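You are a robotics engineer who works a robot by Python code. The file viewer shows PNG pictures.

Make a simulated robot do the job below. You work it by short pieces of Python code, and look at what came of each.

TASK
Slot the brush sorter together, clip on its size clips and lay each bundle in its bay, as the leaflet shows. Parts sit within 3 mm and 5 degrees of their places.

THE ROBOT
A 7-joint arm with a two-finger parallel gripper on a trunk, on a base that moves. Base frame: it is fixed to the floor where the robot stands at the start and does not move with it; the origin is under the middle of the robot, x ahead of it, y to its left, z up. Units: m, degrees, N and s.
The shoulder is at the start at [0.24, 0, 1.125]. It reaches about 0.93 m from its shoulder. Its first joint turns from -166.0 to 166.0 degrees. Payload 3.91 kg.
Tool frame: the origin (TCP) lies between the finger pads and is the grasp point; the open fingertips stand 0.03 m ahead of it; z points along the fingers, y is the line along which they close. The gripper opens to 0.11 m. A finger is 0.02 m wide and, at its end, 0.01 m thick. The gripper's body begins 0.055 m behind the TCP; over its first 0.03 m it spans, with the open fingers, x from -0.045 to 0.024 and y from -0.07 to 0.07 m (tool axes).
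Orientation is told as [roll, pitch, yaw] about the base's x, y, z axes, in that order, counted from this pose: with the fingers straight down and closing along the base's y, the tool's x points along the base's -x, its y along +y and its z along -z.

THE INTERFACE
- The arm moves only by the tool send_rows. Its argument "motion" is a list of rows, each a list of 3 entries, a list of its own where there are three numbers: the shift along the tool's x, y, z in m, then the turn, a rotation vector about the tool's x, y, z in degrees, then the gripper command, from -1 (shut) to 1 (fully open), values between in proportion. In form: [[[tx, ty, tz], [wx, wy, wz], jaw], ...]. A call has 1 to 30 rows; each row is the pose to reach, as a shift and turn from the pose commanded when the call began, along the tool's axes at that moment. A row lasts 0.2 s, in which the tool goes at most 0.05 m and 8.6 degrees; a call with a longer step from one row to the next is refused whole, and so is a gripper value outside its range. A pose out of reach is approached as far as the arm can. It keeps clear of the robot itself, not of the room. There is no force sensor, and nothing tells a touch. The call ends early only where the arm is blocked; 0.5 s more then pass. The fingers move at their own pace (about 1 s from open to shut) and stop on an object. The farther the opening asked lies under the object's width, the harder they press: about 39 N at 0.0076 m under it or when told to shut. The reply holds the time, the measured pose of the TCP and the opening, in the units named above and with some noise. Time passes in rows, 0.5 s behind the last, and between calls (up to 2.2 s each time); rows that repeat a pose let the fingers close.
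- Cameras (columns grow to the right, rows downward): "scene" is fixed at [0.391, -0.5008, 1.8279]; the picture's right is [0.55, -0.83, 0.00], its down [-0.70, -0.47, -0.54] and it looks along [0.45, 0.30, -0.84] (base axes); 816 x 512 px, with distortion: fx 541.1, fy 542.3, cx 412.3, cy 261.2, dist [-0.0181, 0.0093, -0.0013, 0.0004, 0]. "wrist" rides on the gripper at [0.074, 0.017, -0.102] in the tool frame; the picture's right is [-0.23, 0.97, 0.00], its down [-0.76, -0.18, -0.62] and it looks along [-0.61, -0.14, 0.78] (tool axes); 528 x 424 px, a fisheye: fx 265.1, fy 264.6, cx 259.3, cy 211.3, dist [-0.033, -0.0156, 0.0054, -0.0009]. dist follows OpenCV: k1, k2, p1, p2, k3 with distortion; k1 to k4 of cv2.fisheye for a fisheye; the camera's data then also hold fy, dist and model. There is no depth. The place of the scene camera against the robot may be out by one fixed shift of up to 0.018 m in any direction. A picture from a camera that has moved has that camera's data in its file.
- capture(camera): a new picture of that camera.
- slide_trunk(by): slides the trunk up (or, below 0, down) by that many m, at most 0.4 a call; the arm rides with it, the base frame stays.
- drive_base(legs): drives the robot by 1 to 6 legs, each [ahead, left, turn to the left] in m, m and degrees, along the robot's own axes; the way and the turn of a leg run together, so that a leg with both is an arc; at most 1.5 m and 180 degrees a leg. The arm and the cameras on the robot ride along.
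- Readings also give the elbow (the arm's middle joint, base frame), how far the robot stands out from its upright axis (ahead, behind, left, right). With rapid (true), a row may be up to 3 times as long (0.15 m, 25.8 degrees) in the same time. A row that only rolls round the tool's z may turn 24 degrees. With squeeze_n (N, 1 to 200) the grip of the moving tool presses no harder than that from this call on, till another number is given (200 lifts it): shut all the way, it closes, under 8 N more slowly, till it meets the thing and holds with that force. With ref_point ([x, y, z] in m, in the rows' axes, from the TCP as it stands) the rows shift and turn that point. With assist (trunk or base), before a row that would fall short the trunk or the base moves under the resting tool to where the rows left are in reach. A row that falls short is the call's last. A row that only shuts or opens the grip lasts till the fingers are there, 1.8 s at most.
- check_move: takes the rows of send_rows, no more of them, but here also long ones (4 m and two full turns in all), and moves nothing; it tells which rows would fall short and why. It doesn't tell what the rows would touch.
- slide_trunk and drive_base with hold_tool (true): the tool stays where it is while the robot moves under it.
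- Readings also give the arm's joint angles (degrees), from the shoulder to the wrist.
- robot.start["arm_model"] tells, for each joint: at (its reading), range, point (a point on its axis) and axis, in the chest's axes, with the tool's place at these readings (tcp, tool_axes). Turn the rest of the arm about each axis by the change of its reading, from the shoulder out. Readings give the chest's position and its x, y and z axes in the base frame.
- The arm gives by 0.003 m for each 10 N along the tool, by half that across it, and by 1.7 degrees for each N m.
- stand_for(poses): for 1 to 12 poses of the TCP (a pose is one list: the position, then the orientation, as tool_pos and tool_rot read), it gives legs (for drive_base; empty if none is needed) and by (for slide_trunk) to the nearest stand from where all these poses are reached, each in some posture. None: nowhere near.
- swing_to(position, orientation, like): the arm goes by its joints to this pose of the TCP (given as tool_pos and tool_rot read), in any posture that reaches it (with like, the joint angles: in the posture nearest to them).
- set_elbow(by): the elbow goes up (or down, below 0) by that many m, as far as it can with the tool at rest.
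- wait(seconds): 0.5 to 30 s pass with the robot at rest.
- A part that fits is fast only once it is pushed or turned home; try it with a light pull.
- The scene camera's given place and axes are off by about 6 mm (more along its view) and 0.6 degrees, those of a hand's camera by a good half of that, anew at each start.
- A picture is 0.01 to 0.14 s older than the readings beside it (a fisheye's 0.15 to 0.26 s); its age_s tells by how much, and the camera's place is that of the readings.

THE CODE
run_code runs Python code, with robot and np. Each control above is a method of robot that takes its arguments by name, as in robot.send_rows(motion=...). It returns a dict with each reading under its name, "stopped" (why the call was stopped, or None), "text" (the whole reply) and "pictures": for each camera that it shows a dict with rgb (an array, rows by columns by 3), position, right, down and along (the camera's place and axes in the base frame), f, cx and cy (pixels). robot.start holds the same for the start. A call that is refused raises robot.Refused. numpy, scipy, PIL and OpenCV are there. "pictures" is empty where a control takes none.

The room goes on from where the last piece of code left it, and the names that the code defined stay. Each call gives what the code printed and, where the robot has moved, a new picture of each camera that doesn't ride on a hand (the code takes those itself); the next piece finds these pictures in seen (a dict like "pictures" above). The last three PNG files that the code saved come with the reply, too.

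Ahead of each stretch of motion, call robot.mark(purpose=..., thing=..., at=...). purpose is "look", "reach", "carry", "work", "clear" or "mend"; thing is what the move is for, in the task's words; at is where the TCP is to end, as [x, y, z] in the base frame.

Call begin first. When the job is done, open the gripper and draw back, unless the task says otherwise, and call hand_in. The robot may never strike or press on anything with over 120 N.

Request:
begin()

```text
The code runs in /workdir/runs/start0.
t: 0.0
tool_pos: [0.4798, 0.1891, 1.0895]
tool_rot: [0.0, 0.0, 0.2]
width: 0.1101
joint angles: [-104.4, 95.3, 60.7, 133.5, 65.1, 106.9, 145.8]
elbow: [0.181, 0.351, 1.1767]
trunk travel left (down, up): [-0.64, 0.042]
robot x, y, heading: [-0.0001, -0.0007, 0.2]
stands out: [0.531, 0.34, 0.426, 0.34]
chest position: [0.1405, -0.0004, 1.1259]
chest axes: [[1.0, 0.0, 0.0], [0.0, 1.0, 0.0], [0.0, 0.0, 1.0]]
at 0 s; pictures: scene
```

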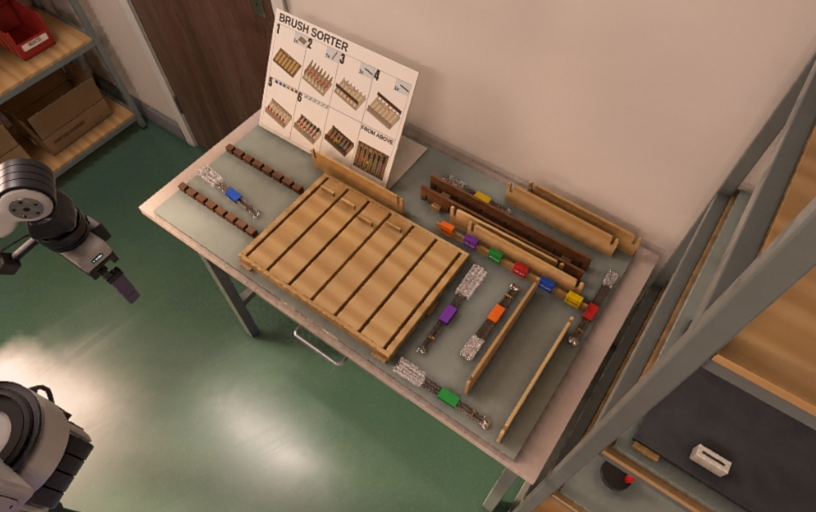

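```python
from PIL import Image
import cv2
print(robot.start.keys())
print({k:v for k,v in robot.start.items() if k not in ('pictures',)})
s=robot.start['pictures']['scene']
print({k:v for k,v in s.items() if k!='rgb'})
im=Image.fromarray(s['rgb'])
im.crop((250,0,440,190)).resize((1330,1330),Image.LANCZOS).save('a.png')
im.crop((130,100,680,490)).resize((1650,1170),Image.LANCZOS).save('b.png')
w=robot.capture(camera='wrist')
print(w['text'])
print({k:v for k,v in w['pictures']['wrist'].items() if k!='rgb'})
Image.fromarray(w['pictures']['wrist']['rgb']).save('c.png')
```

```text
dict_keys(['stopped', 'text', 't', 'tool_pos', 'tool_rot', 'width', 'joint angles', 'elbow', 'trunk travel left (down, up)', 'robot x, y, heading', 'stands out', 'chest position', 'chest axes', 'pictures', 'arm_model'])
{'stopped': None, 'text': 't: 0.0\ntool_pos: [0.4798, 0.1891, 1.0895]\ntool_rot: [0.0, 0.0, 0.2]\nwidth: 0.1101\njoint angles: [-104.4, 95.3, 60.7, 133.5, 65.1, 106.9, 145.8]\nelbow: [0.181, 0.351, 1.1767]\ntrunk travel left (down, up): [-0.64, 0.042]\nrobot x, y, heading: [-0.0001, -0.0007, 0.2]\nstands out: [0.531, 0.34, 0.426, 0.34]\nchest position: [0.1405, -0.0004, 1.1259]\nchest axes: [[1.0, 0.0, 0.0], [0.0, 1.0, 0.0], [0.0, 0.0, 1.0]]', 't': 0.0, 'tool_pos': [0.4798, 0.1891, 1.0895], 'tool_rot': [0.0, 0.0, 0.2], 'width': 0.1101, 'joint angles': [-104.4, 95.3, 60.7, 133.5, 65.1, 106.9, 145.8], 'elbow': [0.181, 0.351, 1.1767], 'trunk travel left (down, up)': [-0.64, 0.042], 'robot x, y, heading': [-0.0001, -0.0007, 0.2], 'stands out': [0.531, 0.34, 0.426, 0.34], 'chest position': [0.1405, -0.0004, 1.1259], 'chest axes': [[1.0, 0.0, 0.0], [0.0, 1.0, 0.0], [0.0, 0.0, 1.0]], 'arm_model': {'at': [-104.37, 95.31, 60.68, 133.45, 65.12, 106.88, 145.78], 'range': [[-164.0, 164.0], [-66.0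, 124.0], [-147.0, 147.0], [2.0, 147.0], [-164.0, 164.0], [-115.0, 115.0], [-172.0, 172.0]], 'point': [[0.1, 0.0, 0.1], [0.1, 0.0, 0.0], [0.0733, 0.1042, 0.01], [0.0412, 0.3533, 0.0505], [0.1468, 0.3202, 0.0982], [0.3405, 0.1885, 0.1692], [0.3405, 0.1885, 0.0992]], 'axis': [[0.0, 0.0, -1.0], [0.9687, 0.2482, 0.0], [-0.2471, 0.9645, 0.0926], [0.4543, 0.1997, -0.8682], [0.7913, -0.5381, 0.2903], [0.5624, 0.8269, -0.0001], [-0.0001, -0.0001, -1.0]], 'slides': [False, False, False, False, False, False, False], 'tcp': [0.3405, 0.1885, -0.0358], 'tool_axes': [[-1.0, 0.0, 0.0001], [0.0, 1.0, -0.0001], [-0.0001, -0.0001, -1.0]]}}
{'position': array([ 0.391 , -0.5008,  1.8279]), 'right': array([ 0.5547, -0.832 ,  0.    ]), 'down': array([-0.699 , -0.466 , -0.5425]), 'along': array([ 0.4514,  0.3009, -0.8401]), 'f': 541.1, 'cx': 412.3, 'cy': 261.2, 'fy': 542.3, 'dist': array([-0.0181,  0.0093, -0.0013,  0.0004,  0.    ]), 'model': 'radial', 'age_s': 0.038}
taken
{'position': array([0.4061, 0.2068, 1.1923]), 'right': array([ 2.277e-01,  9.737e-01, -7.000e-04]), 'down': array([ 0.7609, -0.1774,  0.6241]), 'along': array([ 0.6076, -0.1426, -0.7813]), 'f': 265.1, 'cx': 259.3, 'cy': 211.3, 'fy': 264.6, 'dist': array([-0.033 , -0.0156,  0.0054, -0.0009]), 'model': 'fisheye', 'age_s': 0.214}
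at 0 s; pictures: a.png, b.png, c.png
```

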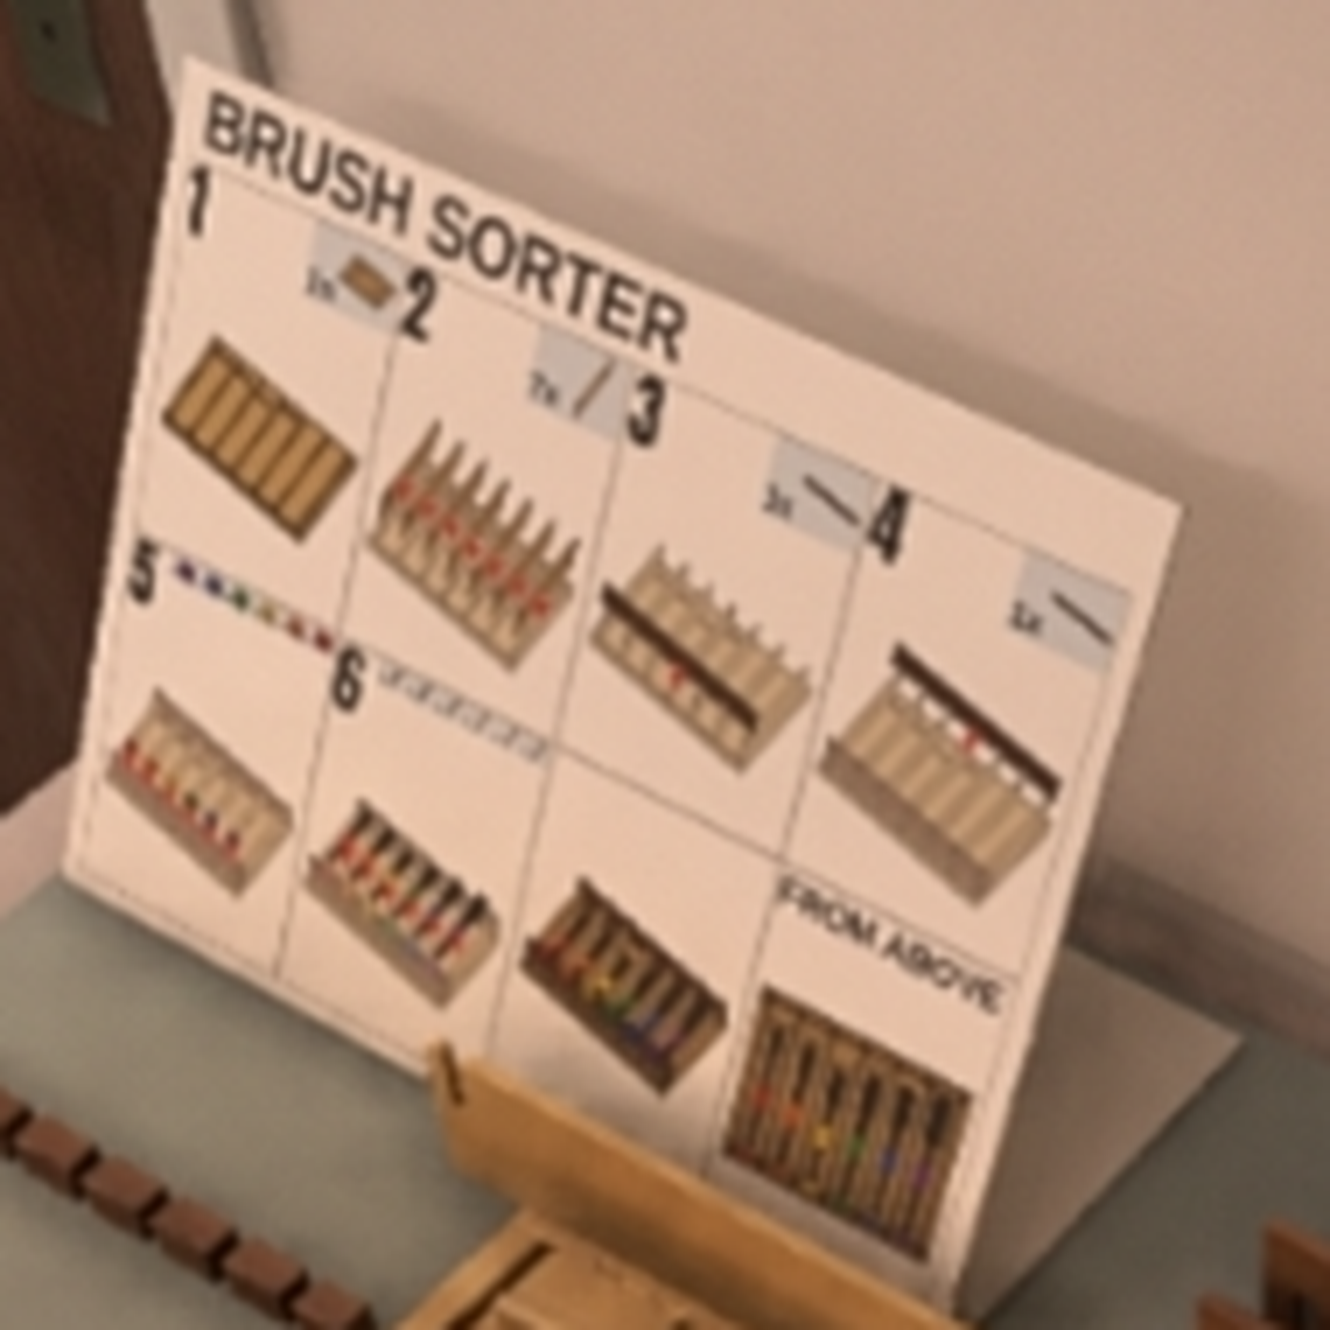

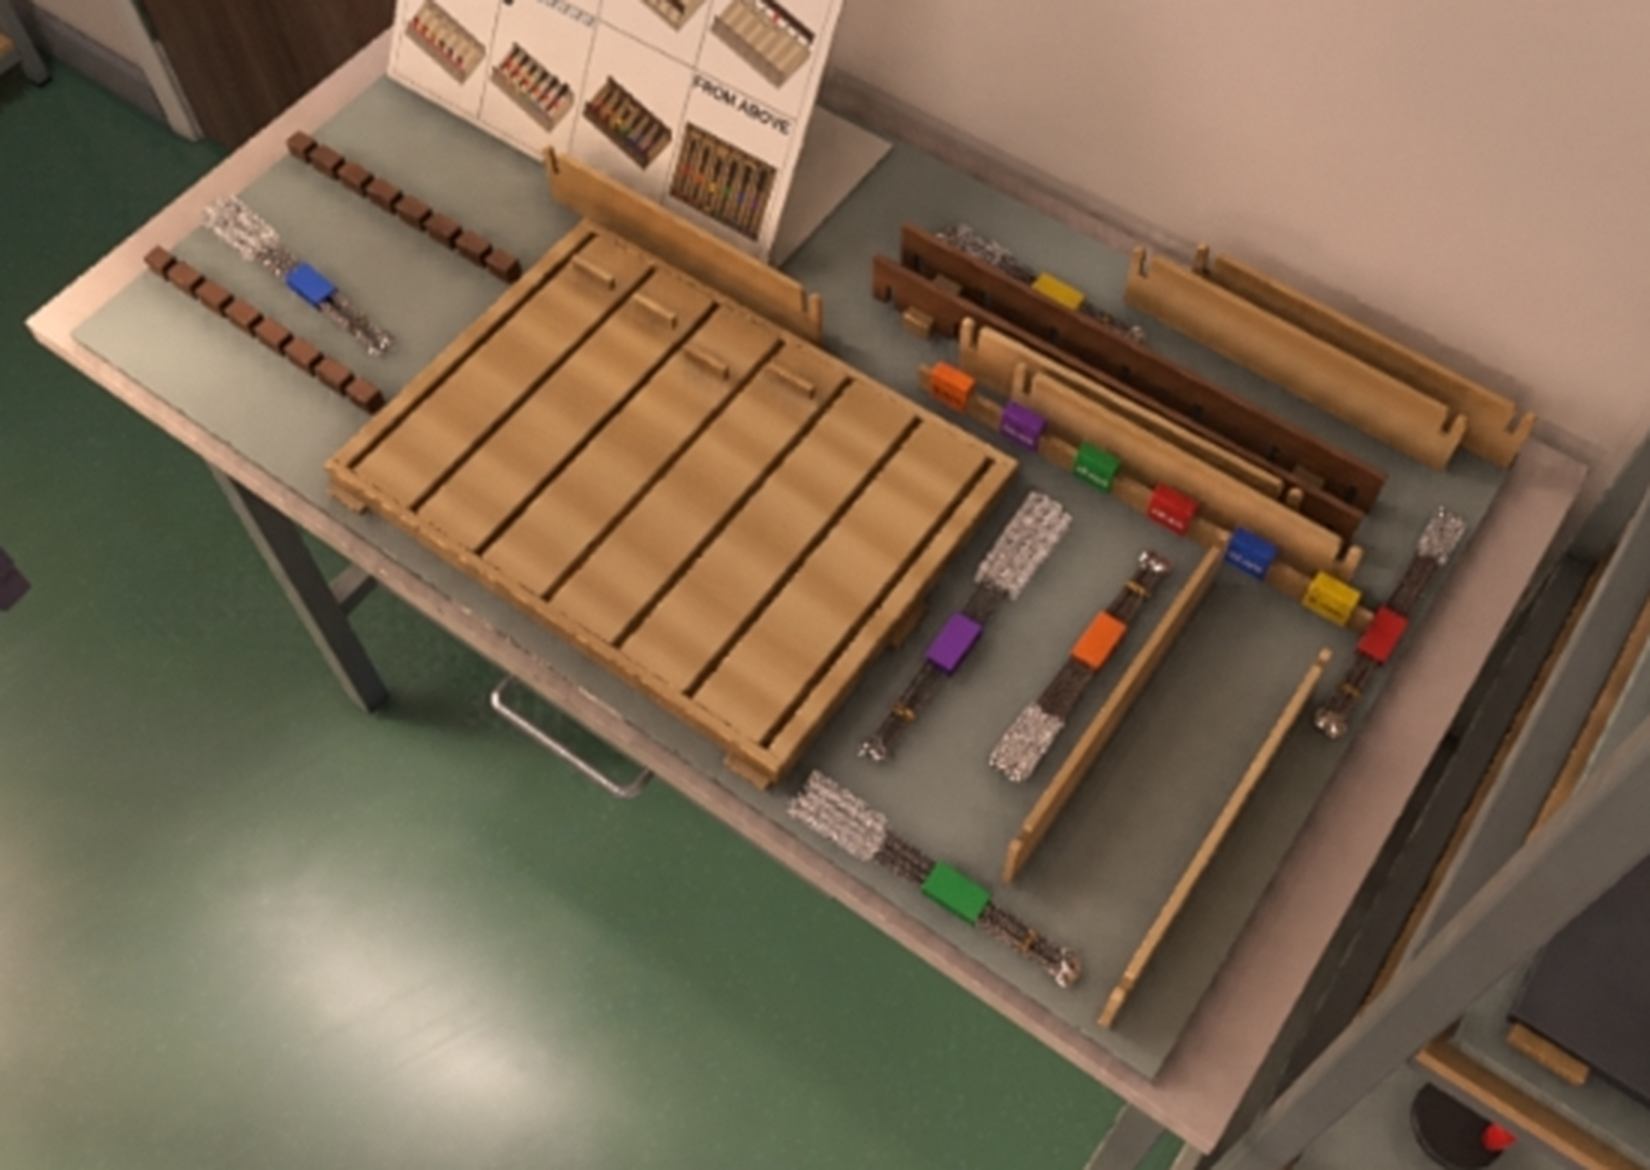

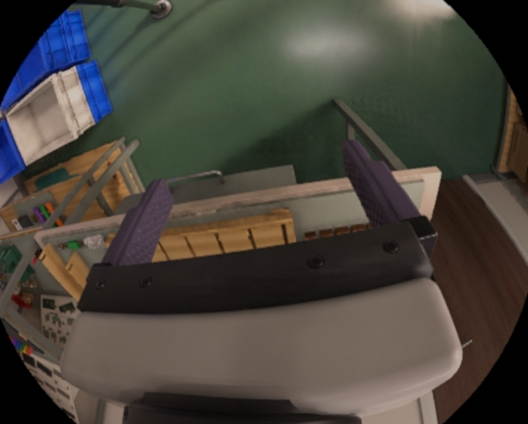

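```python
import time, pickle
from scipy.spatial.transform import Rotation as Rot
def grab(cam,n=1):
    acc=None; ps=[]
    for i in range(n):
        r=robot.capture(camera=cam); p=r['pictures'][cam]; ps.append(p)
        acc=p['rgb'].astype(np.float32) if acc is None else acc+p['rgb']
    q=dict(ps[-1]); q['rgb']=np.clip(acc/n,0,255).astype(np.uint8); q['rgbf']=acc/n
    for k in ('position','right','down','along'):
        q[k]=np.mean([p[k] for p in ps],axis=0)
    q['r']={k:v for k,v in r.items() if k not in('pictures','text')}
    return q
t0=time.time()
S0=grab('scene',12)
W0=grab('wrist',6)
print(time.time()-t0, S0['r'], W0['r'])
def crop(p,box,sc,name,interp=Image.LANCZOS):
    im=Image.fromarray(p['rgb'] if isinstance(p,dict) else p).crop(box)
    im=im.resize((int(im.width*sc),int(im.height*sc)),interp); im.save(name); return im
crop(S0,(400,150,660,340),6,'a.png')
crop(S0,(380,250,660,470),6,'b.png')
crop(S0,(160,120,480,380),5,'c.png')
```

```text
15.176000118255615 {'stopped': None, 'taken': ''} {'stopped': None, 'taken': ''}
at 0 s; pictures: a.png, b.png, c.png
```

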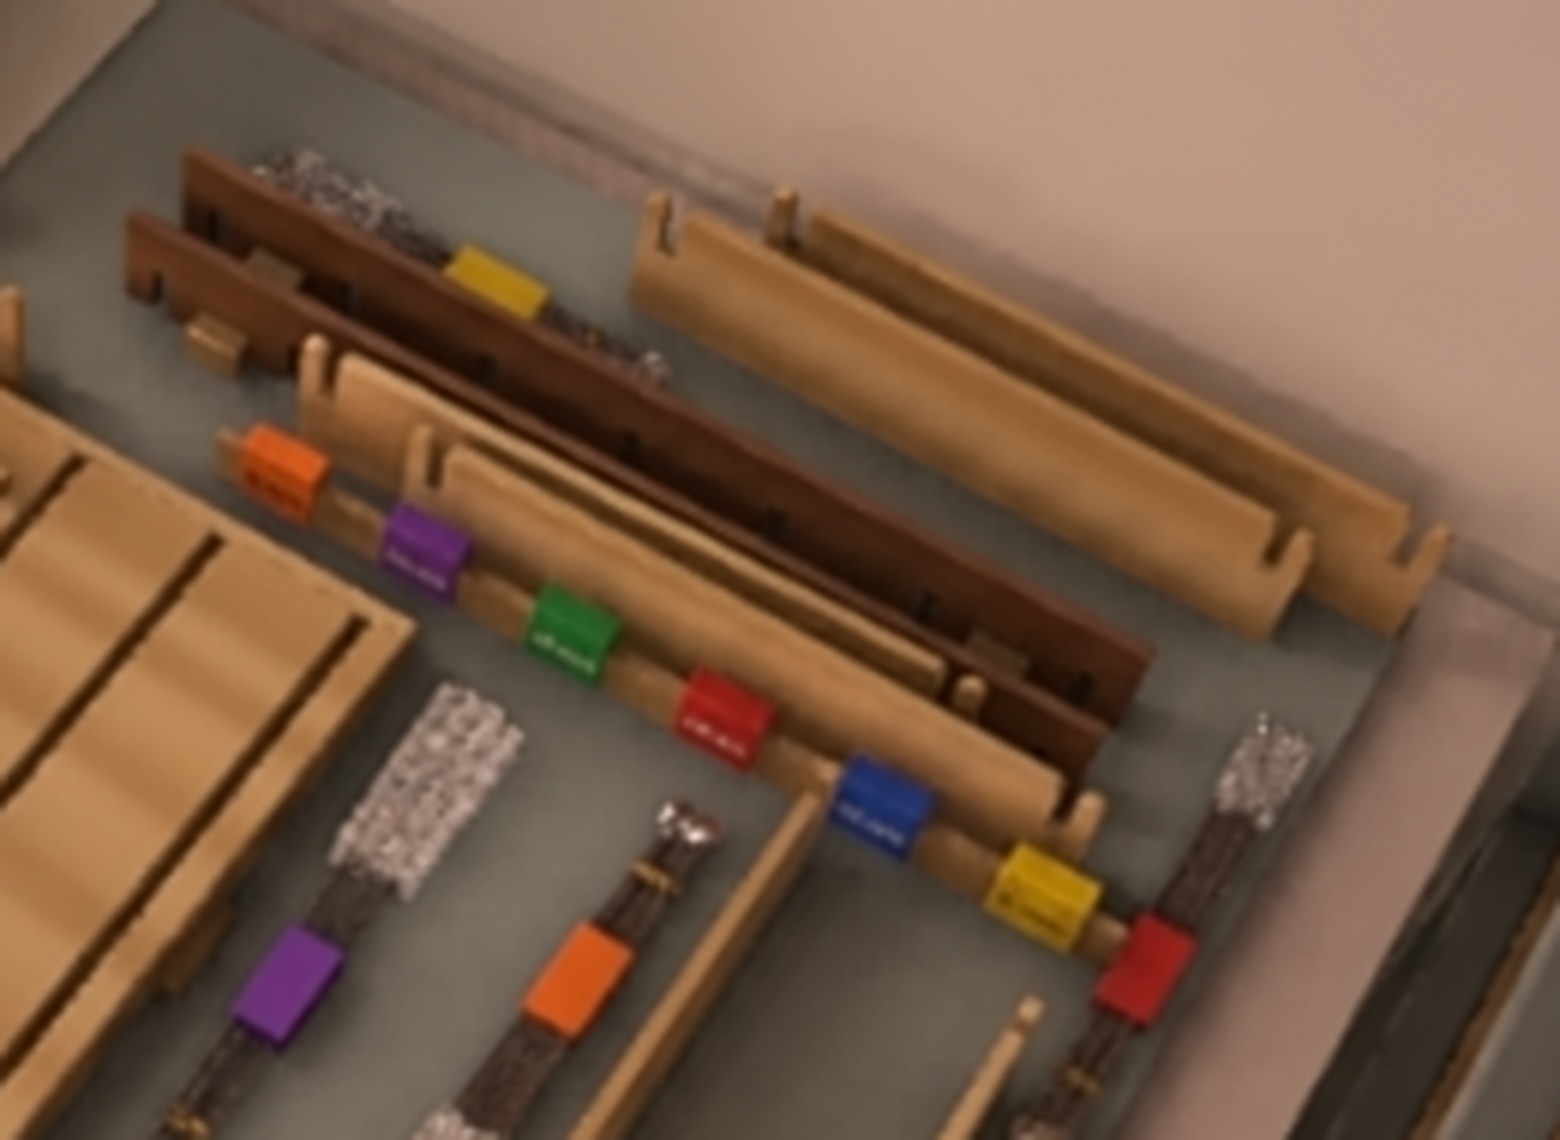

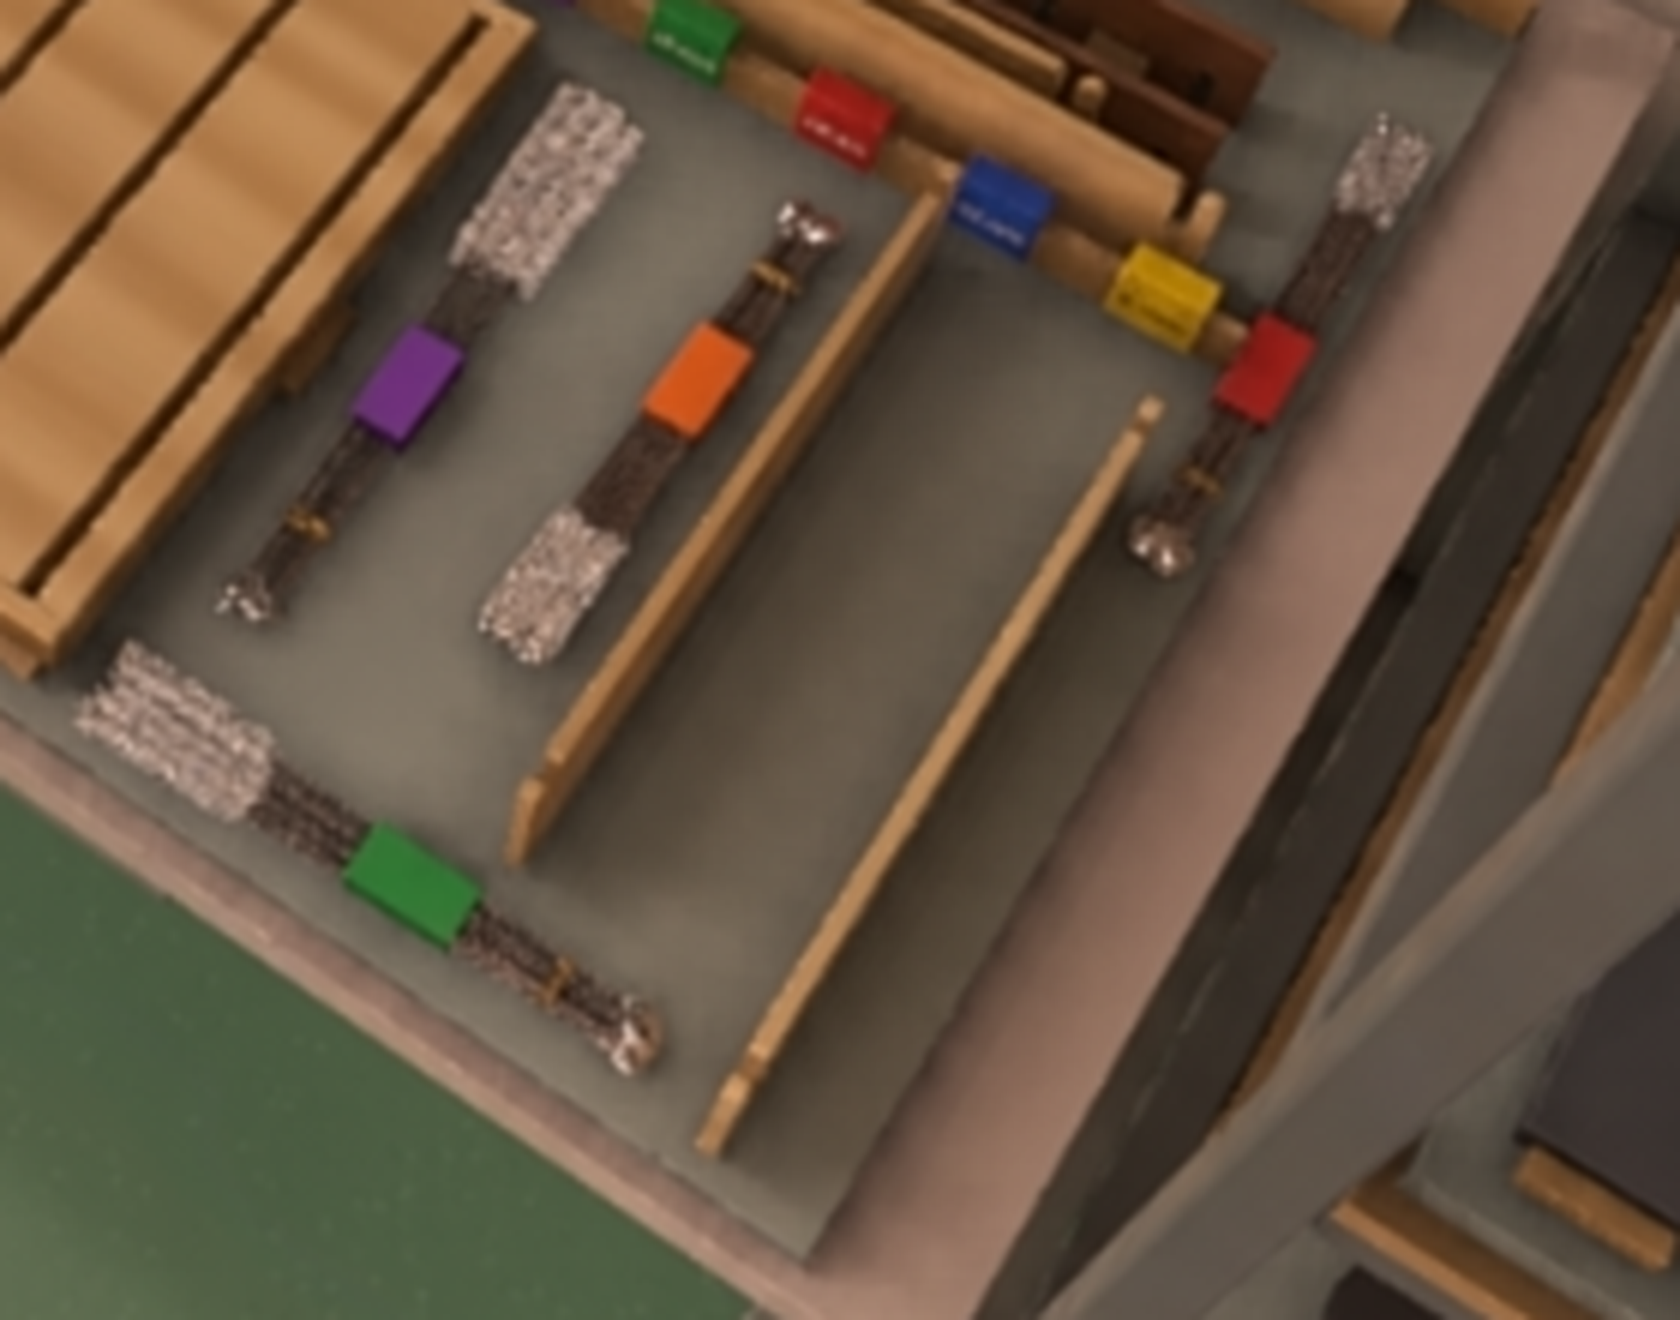

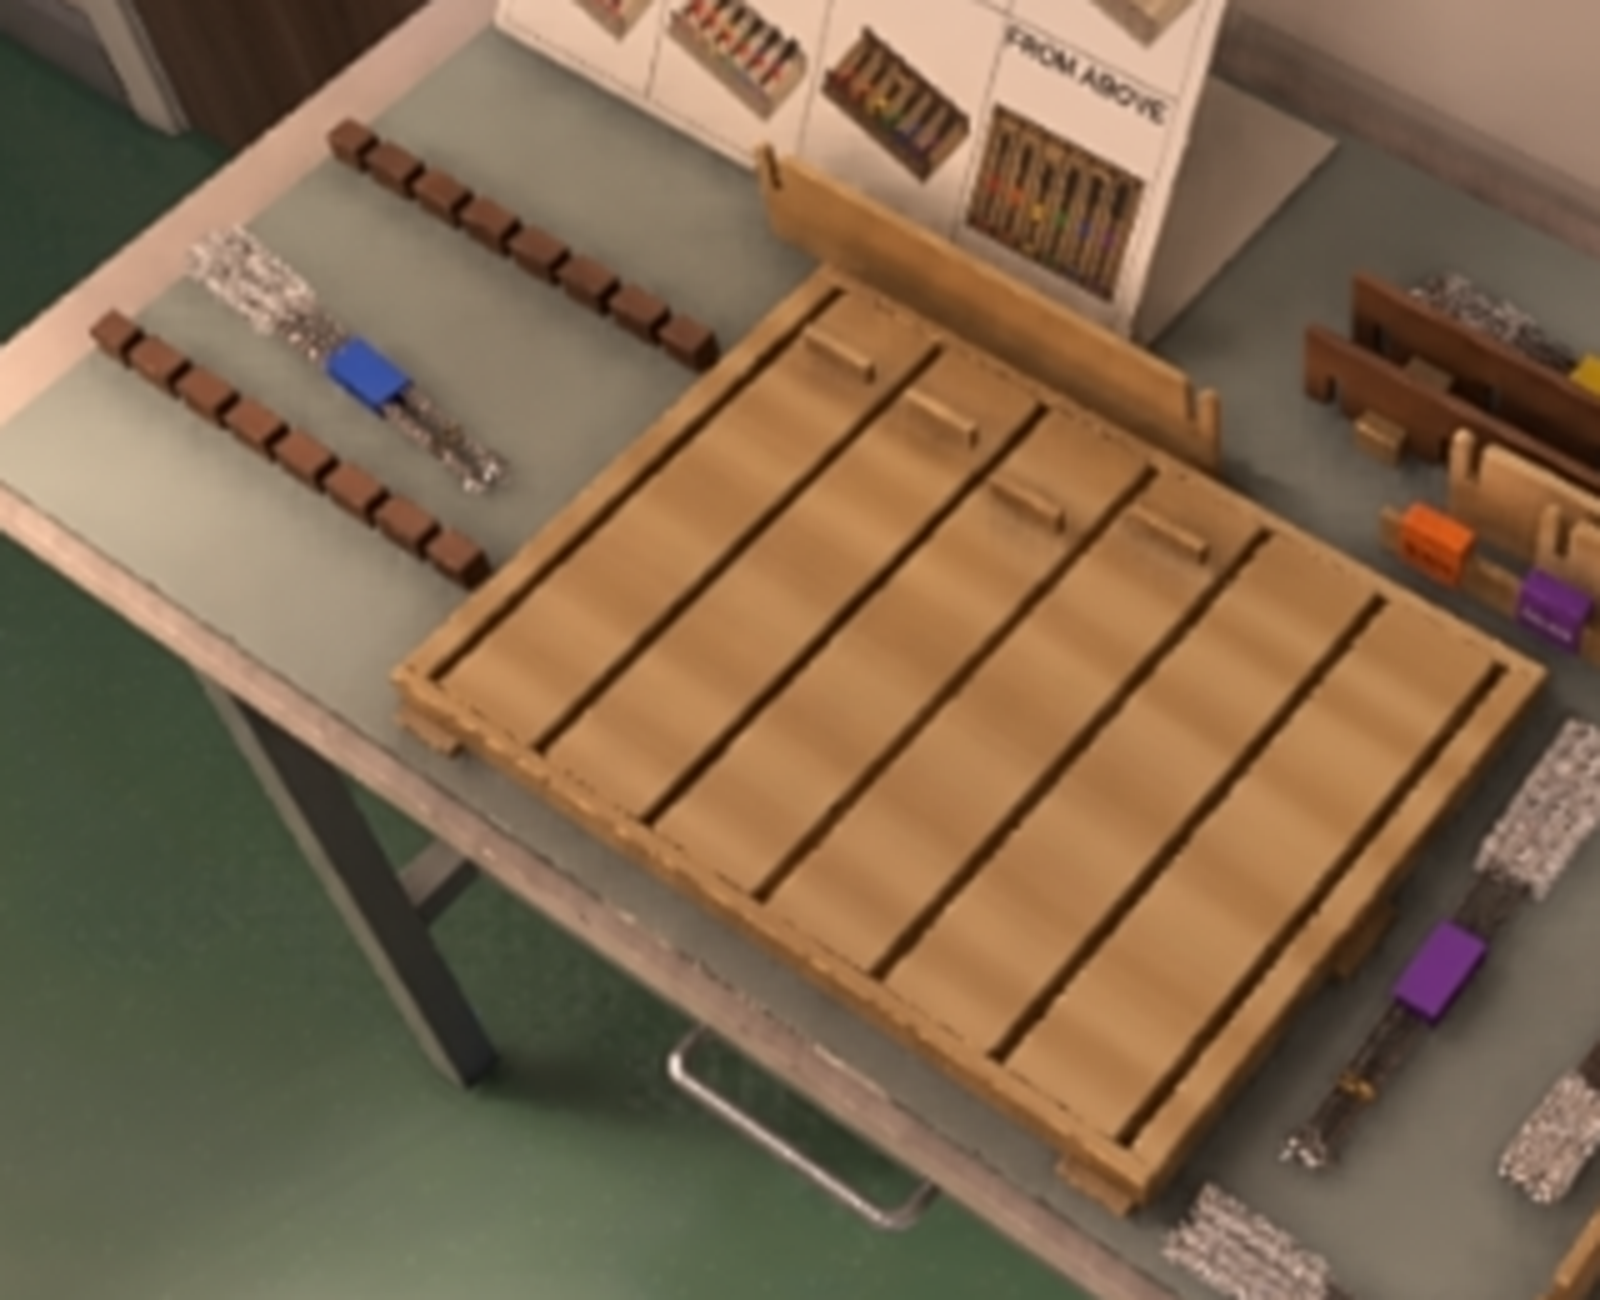

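```python
def camR(p):
    R=np.array([p['right'],p['down'],p['along']],float)  # rows: cam axes in base
    U,_,Vt=np.linalg.svd(R); return U@Vt
def Kof(p): return np.array([[p['f'],0,p['cx']],[0,p['fy'],p['cy']],[0,0,1.]])
def proj(p,X):
    X=np.atleast_2d(np.asarray(X,float)); Xc=(X-p['position'])@camR(p).T
    d=np.asarray(p['dist'],float)
    if p['model']=='fisheye':
        r=np.hypot(Xc[:,0],Xc[:,1])+1e-12; th=np.arctan2(r,Xc[:,2])
        td=th*(1+d[0]*th**2+d[1]*th**4+d[2]*th**6+d[3]*th**8)
        x=td*Xc[:,0]/r; y=td*Xc[:,1]/r
    else:
        a=Xc[:,0]/Xc[:,2]; b=Xc[:,1]/Xc[:,2]; r2=a*a+b*b
        k=1+d[0]*r2+d[1]*r2**2+d[4]*r2**3
        x=a*k+2*d[2]*a*b+d[3]*(r2+2*a*a); y=b*k+d[2]*(r2+2*b*b)+2*d[3]*a*b
    return np.stack([p['f']*x+p['cx'],p['fy']*y+p['cy']],1)
def ray(p,uv):
    uv=np.atleast_2d(np.asarray(uv,float)); d=np.asarray(p['dist'],float)
    if p['model']=='fisheye':
        x=(uv[:,0]-p['cx'])/p['f']; y=(uv[:,1]-p['cy'])/p['fy']; td=np.hypot(x,y)+1e-12; th=td.copy()
        for i in range(15):
            f=th*(1+d[0]*th**2+d[1]*th**4+d[2]*th**6+d[3]*th**8)-td
            th-=f/(1+3*d[0]*th**2+5*d[1]*th**4+7*d[2]*th**6+9*d[3]*th**8)
        v=np.stack([np.sin(th)*x/td,np.sin(th)*y/td,np.cos(th)],1)
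    else:
        n=cv2.undistortPoints(uv.reshape(-1,1,2),Kof(p),d).reshape(-1,2)
        v=np.c_[n,np.ones(len(n))]; v/=np.linalg.norm(v,axis=1)[:,None]
    return v@camR(p)
def onz(p,uv,z):
    v=ray(p,uv); t=(z-p['position'][2])/v[:,2]; return p['position']+v*t[:,None]
def tri(obs):
    A=np.zeros((3,3)); b=np.zeros(3)
    for p,uv in obs:
        v=ray(p,uv)[0]; M=np.eye(3)-np.outer(v,v); A+=M; b+=M@p['position']
    X=np.linalg.solve(A,b)
    return X,[np.round(proj(p,X)[0]-np.array(uv),1) for p,uv in obs]
def ortho(p,z,xr,yr,res=0.001):
    # picture: up = +x, left = +y
    xs=np.arange(xr[1],xr[0],-res); ys=np.arange(yr[1],yr[0],-res)
    Y,X=np.meshgrid(ys,xs); P=np.stack([X.ravel(),Y.ravel(),np.full(X.size,z)],1)
    uv=proj(p,P).astype(np.float32)
    return cv2.remap(p['rgb'],uv[:,0].reshape(X.shape),uv[:,1].reshape(X.shape),cv2.INTER_CUBIC)
np.set_printoptions(precision=4,suppress=True,linewidth=150)
crop(W0,(0,120,480,320),3.5,'a.png')
crop(S0,(120,150,320,330),6,'b.png')
```

```text
at 0 s; pictures: a.png, b.png
```

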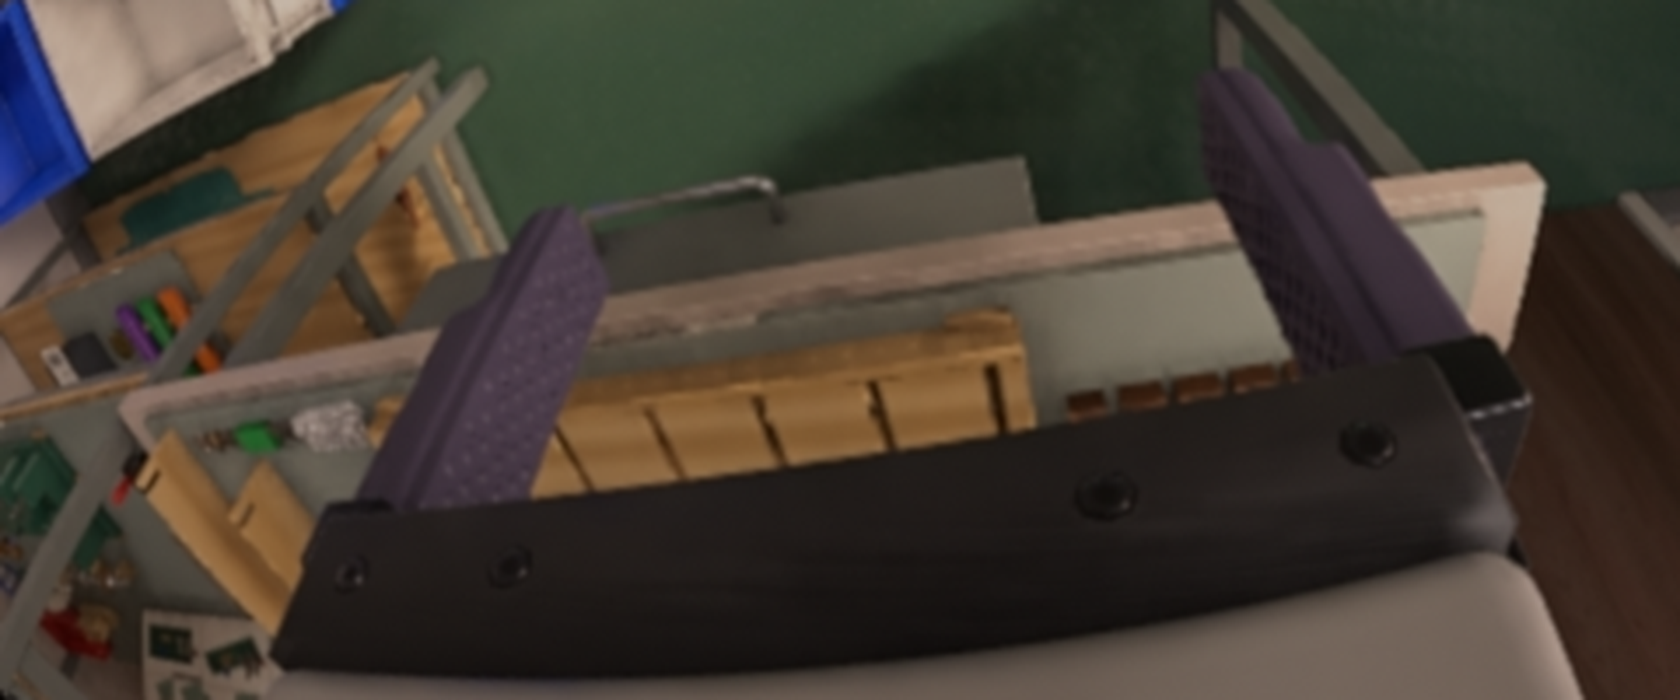

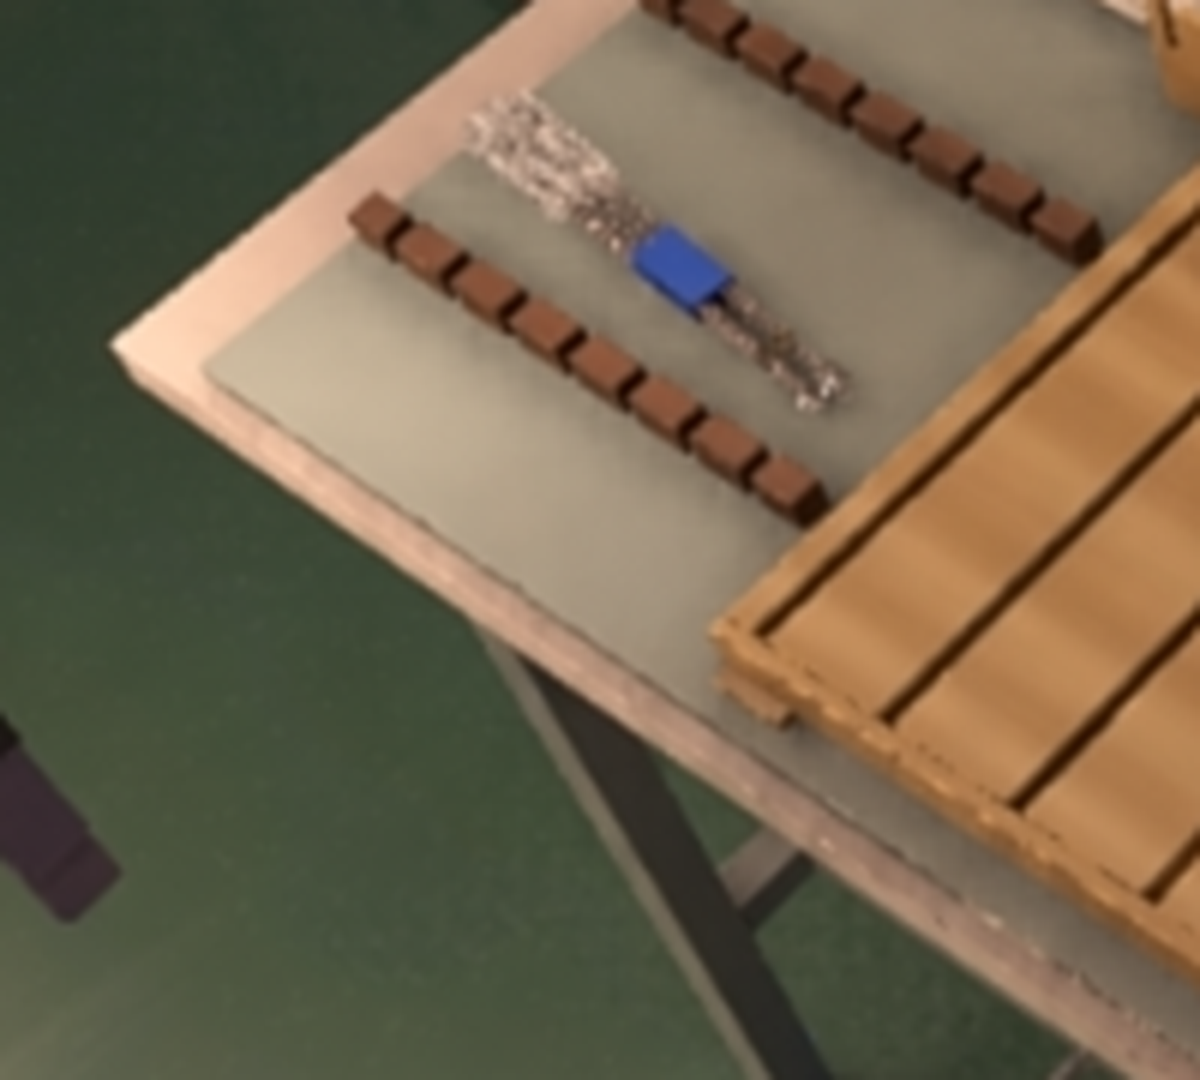

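```python
def px(x,y,box,sc): return (box[0]+x/sc-0.5, box[1]+y/sc-0.5)
bw=(0,120);bs=(120,150)
for nm,a,b in [('mat',px(205,370,bs,6),px(1483,210,bw,3.5)),('table',px(110,345,bs,6),px(1545,185,bw,3.5)),('g1',px(762,633,bs,6),px(992,366,bw,3.5)),('g2',px(888,720,bs,6),px(873,382,bw,3.5)),('g3',px(1016,805,bs,6),px(757,396,bw,3.5)),('green',px(412,885,(380,250),6),px(258,437,bw,3.5))]:
    print(nm,tri([(S0,a),(W0,b)]))
```

```text
mat (array([0.724 , 0.4902, 0.7757]), [array([-0.1, -0.3]), array([-0.3, -0.2])])
table (array([0.7123, 0.5372, 0.7748]), [array([-0.6, -1.1]), array([-1.1, -0.7])])
g1 (array([0.7383, 0.176 , 0.82  ]), [array([0., 1.]), array([0.8, 0.9])])
g2 (array([0.7353, 0.1109, 0.8202]), [array([-0. ,  1.2]), array([0.8, 1.1])])
g3 (array([0.7315, 0.0461, 0.8223]), [array([-0.2,  2. ]), array([1.3, 1.8])])
green (array([ 0.7095, -0.3688,  0.8101]), [array([-1.1,  3.8]), array([1.4, 2.4])])
at 0 s; pictures: none, as the robot has not moved
```

```python
def gridimg(p,z,xr,yr,res,name,step=0.05):
    o=ortho(p,z,xr,yr,res).copy()
    for x in np.arange(np.ceil(xr[0]/step)*step,xr[1],step):
        r=int(round((xr[1]-x)/res)); cv2.line(o,(0,r),(12,r),(255,255,0),1); cv2.putText(o,'%.2f'%x,(14,r+4),0,0.4,(255,255,0),1)
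        for y in np.arange(np.ceil(yr[0]/step)*step,yr[1],step):
            c=int(round((yr[1]-y)/res)); cv2.circle(o,(c,r),1,(0,255,255),-1)
    for y in np.arange(np.ceil(yr[0]/step)*step,yr[1],step):
        c=int(round((yr[1]-y)/res)); cv2.line(o,(c,0),(c,12),(255,255,0),1); cv2.putText(o,'%.2f'%y,(c-16,24),0,0.4,(255,255,0),1)
    Image.fromarray(o).save(name)
gridimg(S0,0.82,(0.6,1.35),(-0.7,0.6),0.0008,'a.png')
src=np.float32([[276.5,8],[419,72],[386,188],[259,125]])
dst=np.float32([[0,0],[1500,0],[1500,1100],[0,1100]])
H=cv2.getPerspectiveTransform(src,dst)
Image.fromarray(cv2.warpPerspective(S0['rgb'],H,(1500,1100),flags=cv2.INTER_LANCZOS4)).save('b.png')
```

```text
at 0 s; pictures: a.png, b.png
```

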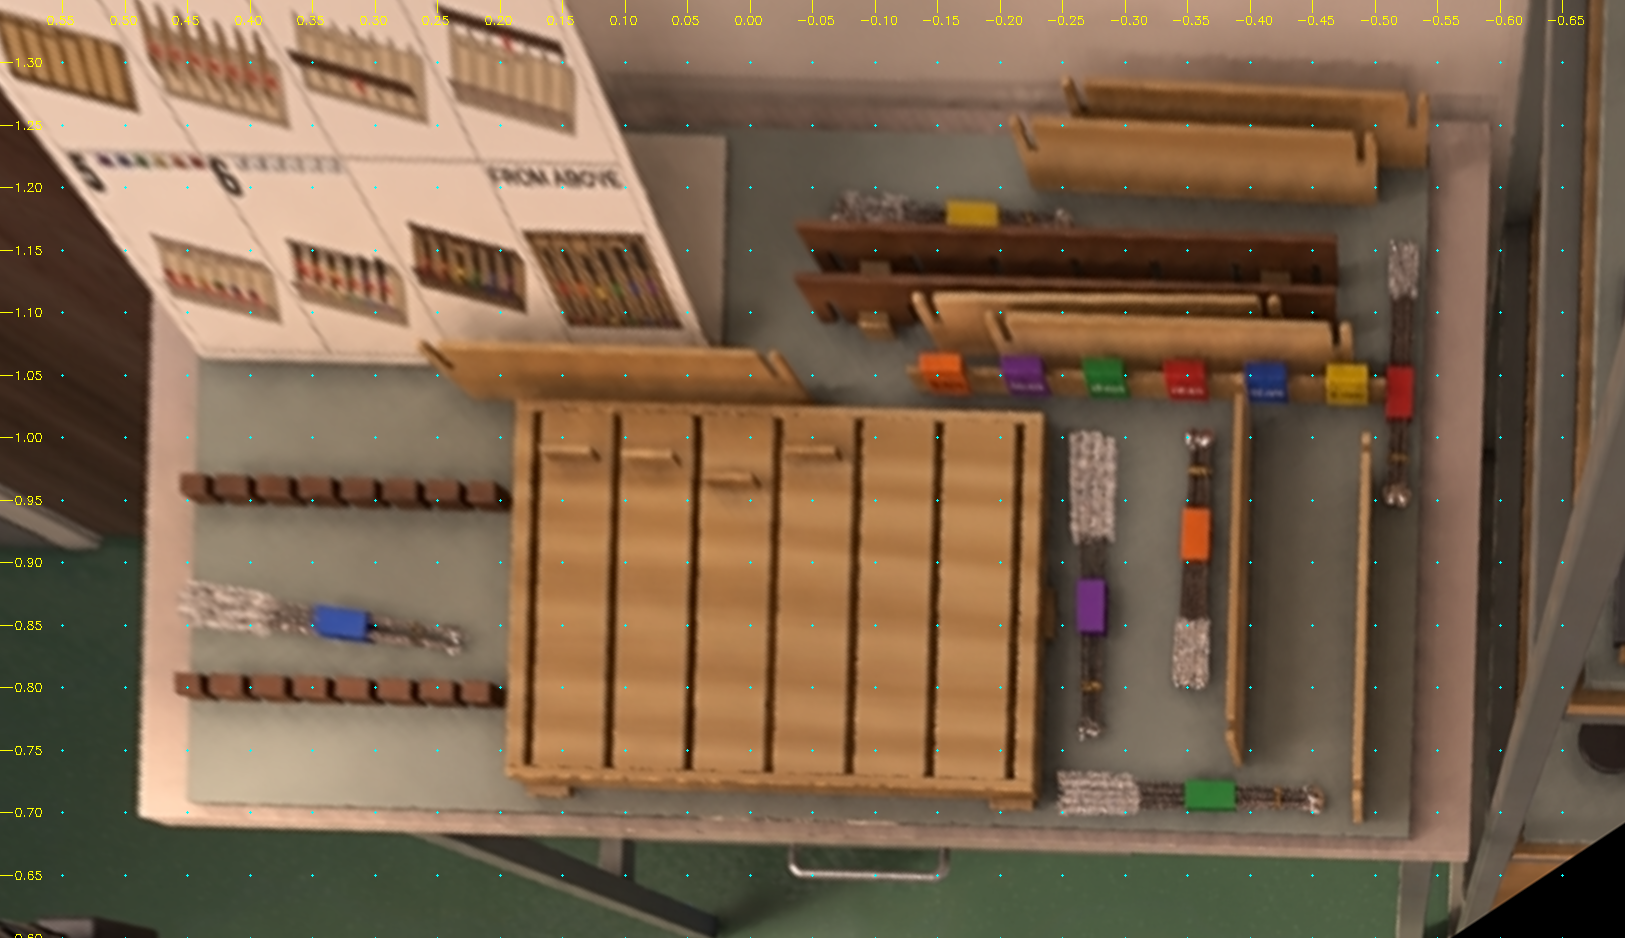

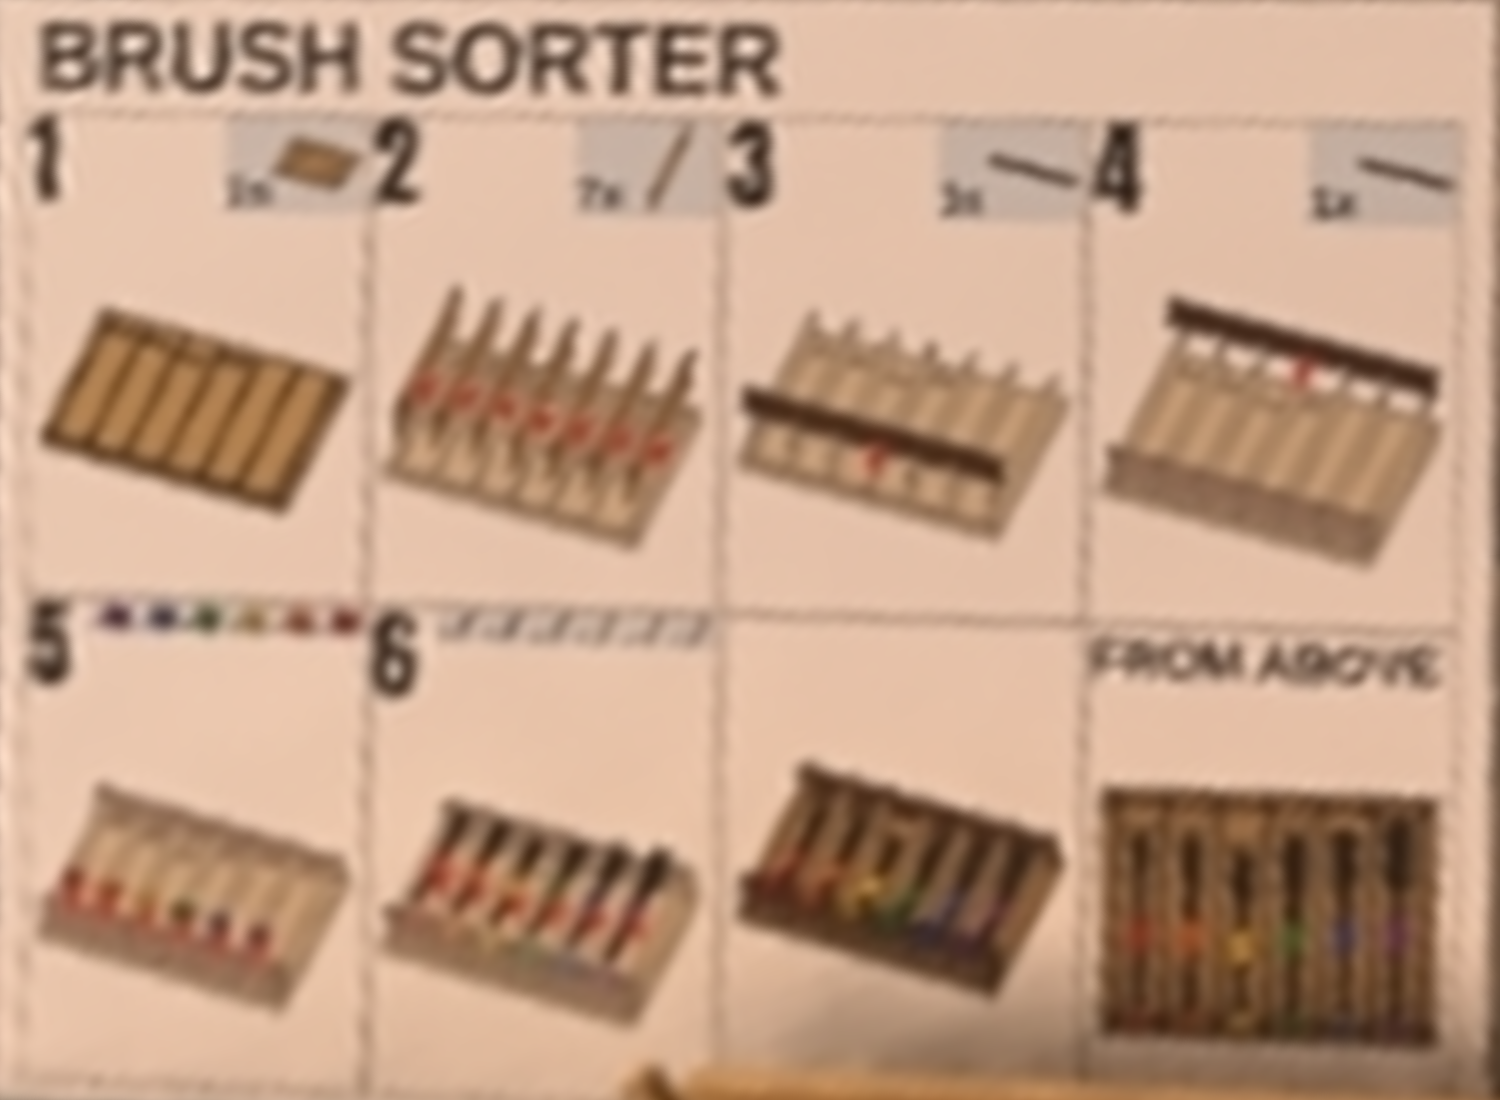

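```python
gridimg(W0,0.0,(-0.2,1.6),(-1.6,1.0),0.002,'a.png',step=0.2)
gridimg(S0,0.0,(-0.2,1.6),(-1.6,1.0),0.002,'b.png',step=0.2)
for i in range(5):
    p=robot.capture(camera='wrist')['pictures']['wrist']; print(p['position'],p['right'],p['along'],p['age_s'])
import inspect
print([m for m in dir(robot) if not m.startswith('_')])
```

```text
[0.4061 0.2068 1.1923] [ 0.2277  0.9737 -0.0007] [ 0.6076 -0.1426 -0.7813] 0.214
[0.4061 0.2068 1.1923] [ 0.2277  0.9737 -0.0007] [ 0.6076 -0.1426 -0.7813] 0.214
[0.4061 0.2068 1.1923] [ 0.2277  0.9737 -0.0007] [ 0.6076 -0.1426 -0.7813] 0.214
[0.4061 0.2068 1.1923] [ 0.2277  0.9737 -0.0007] [ 0.6076 -0.1426 -0.7813] 0.214
[0.4061 0.2068 1.1923] [ 0.2277  0.9737 -0.0007] [ 0.6076 -0.1426 -0.7813] 0.214
['Refused', 'start']
at 0 s; pictures: a.png, b.png
```

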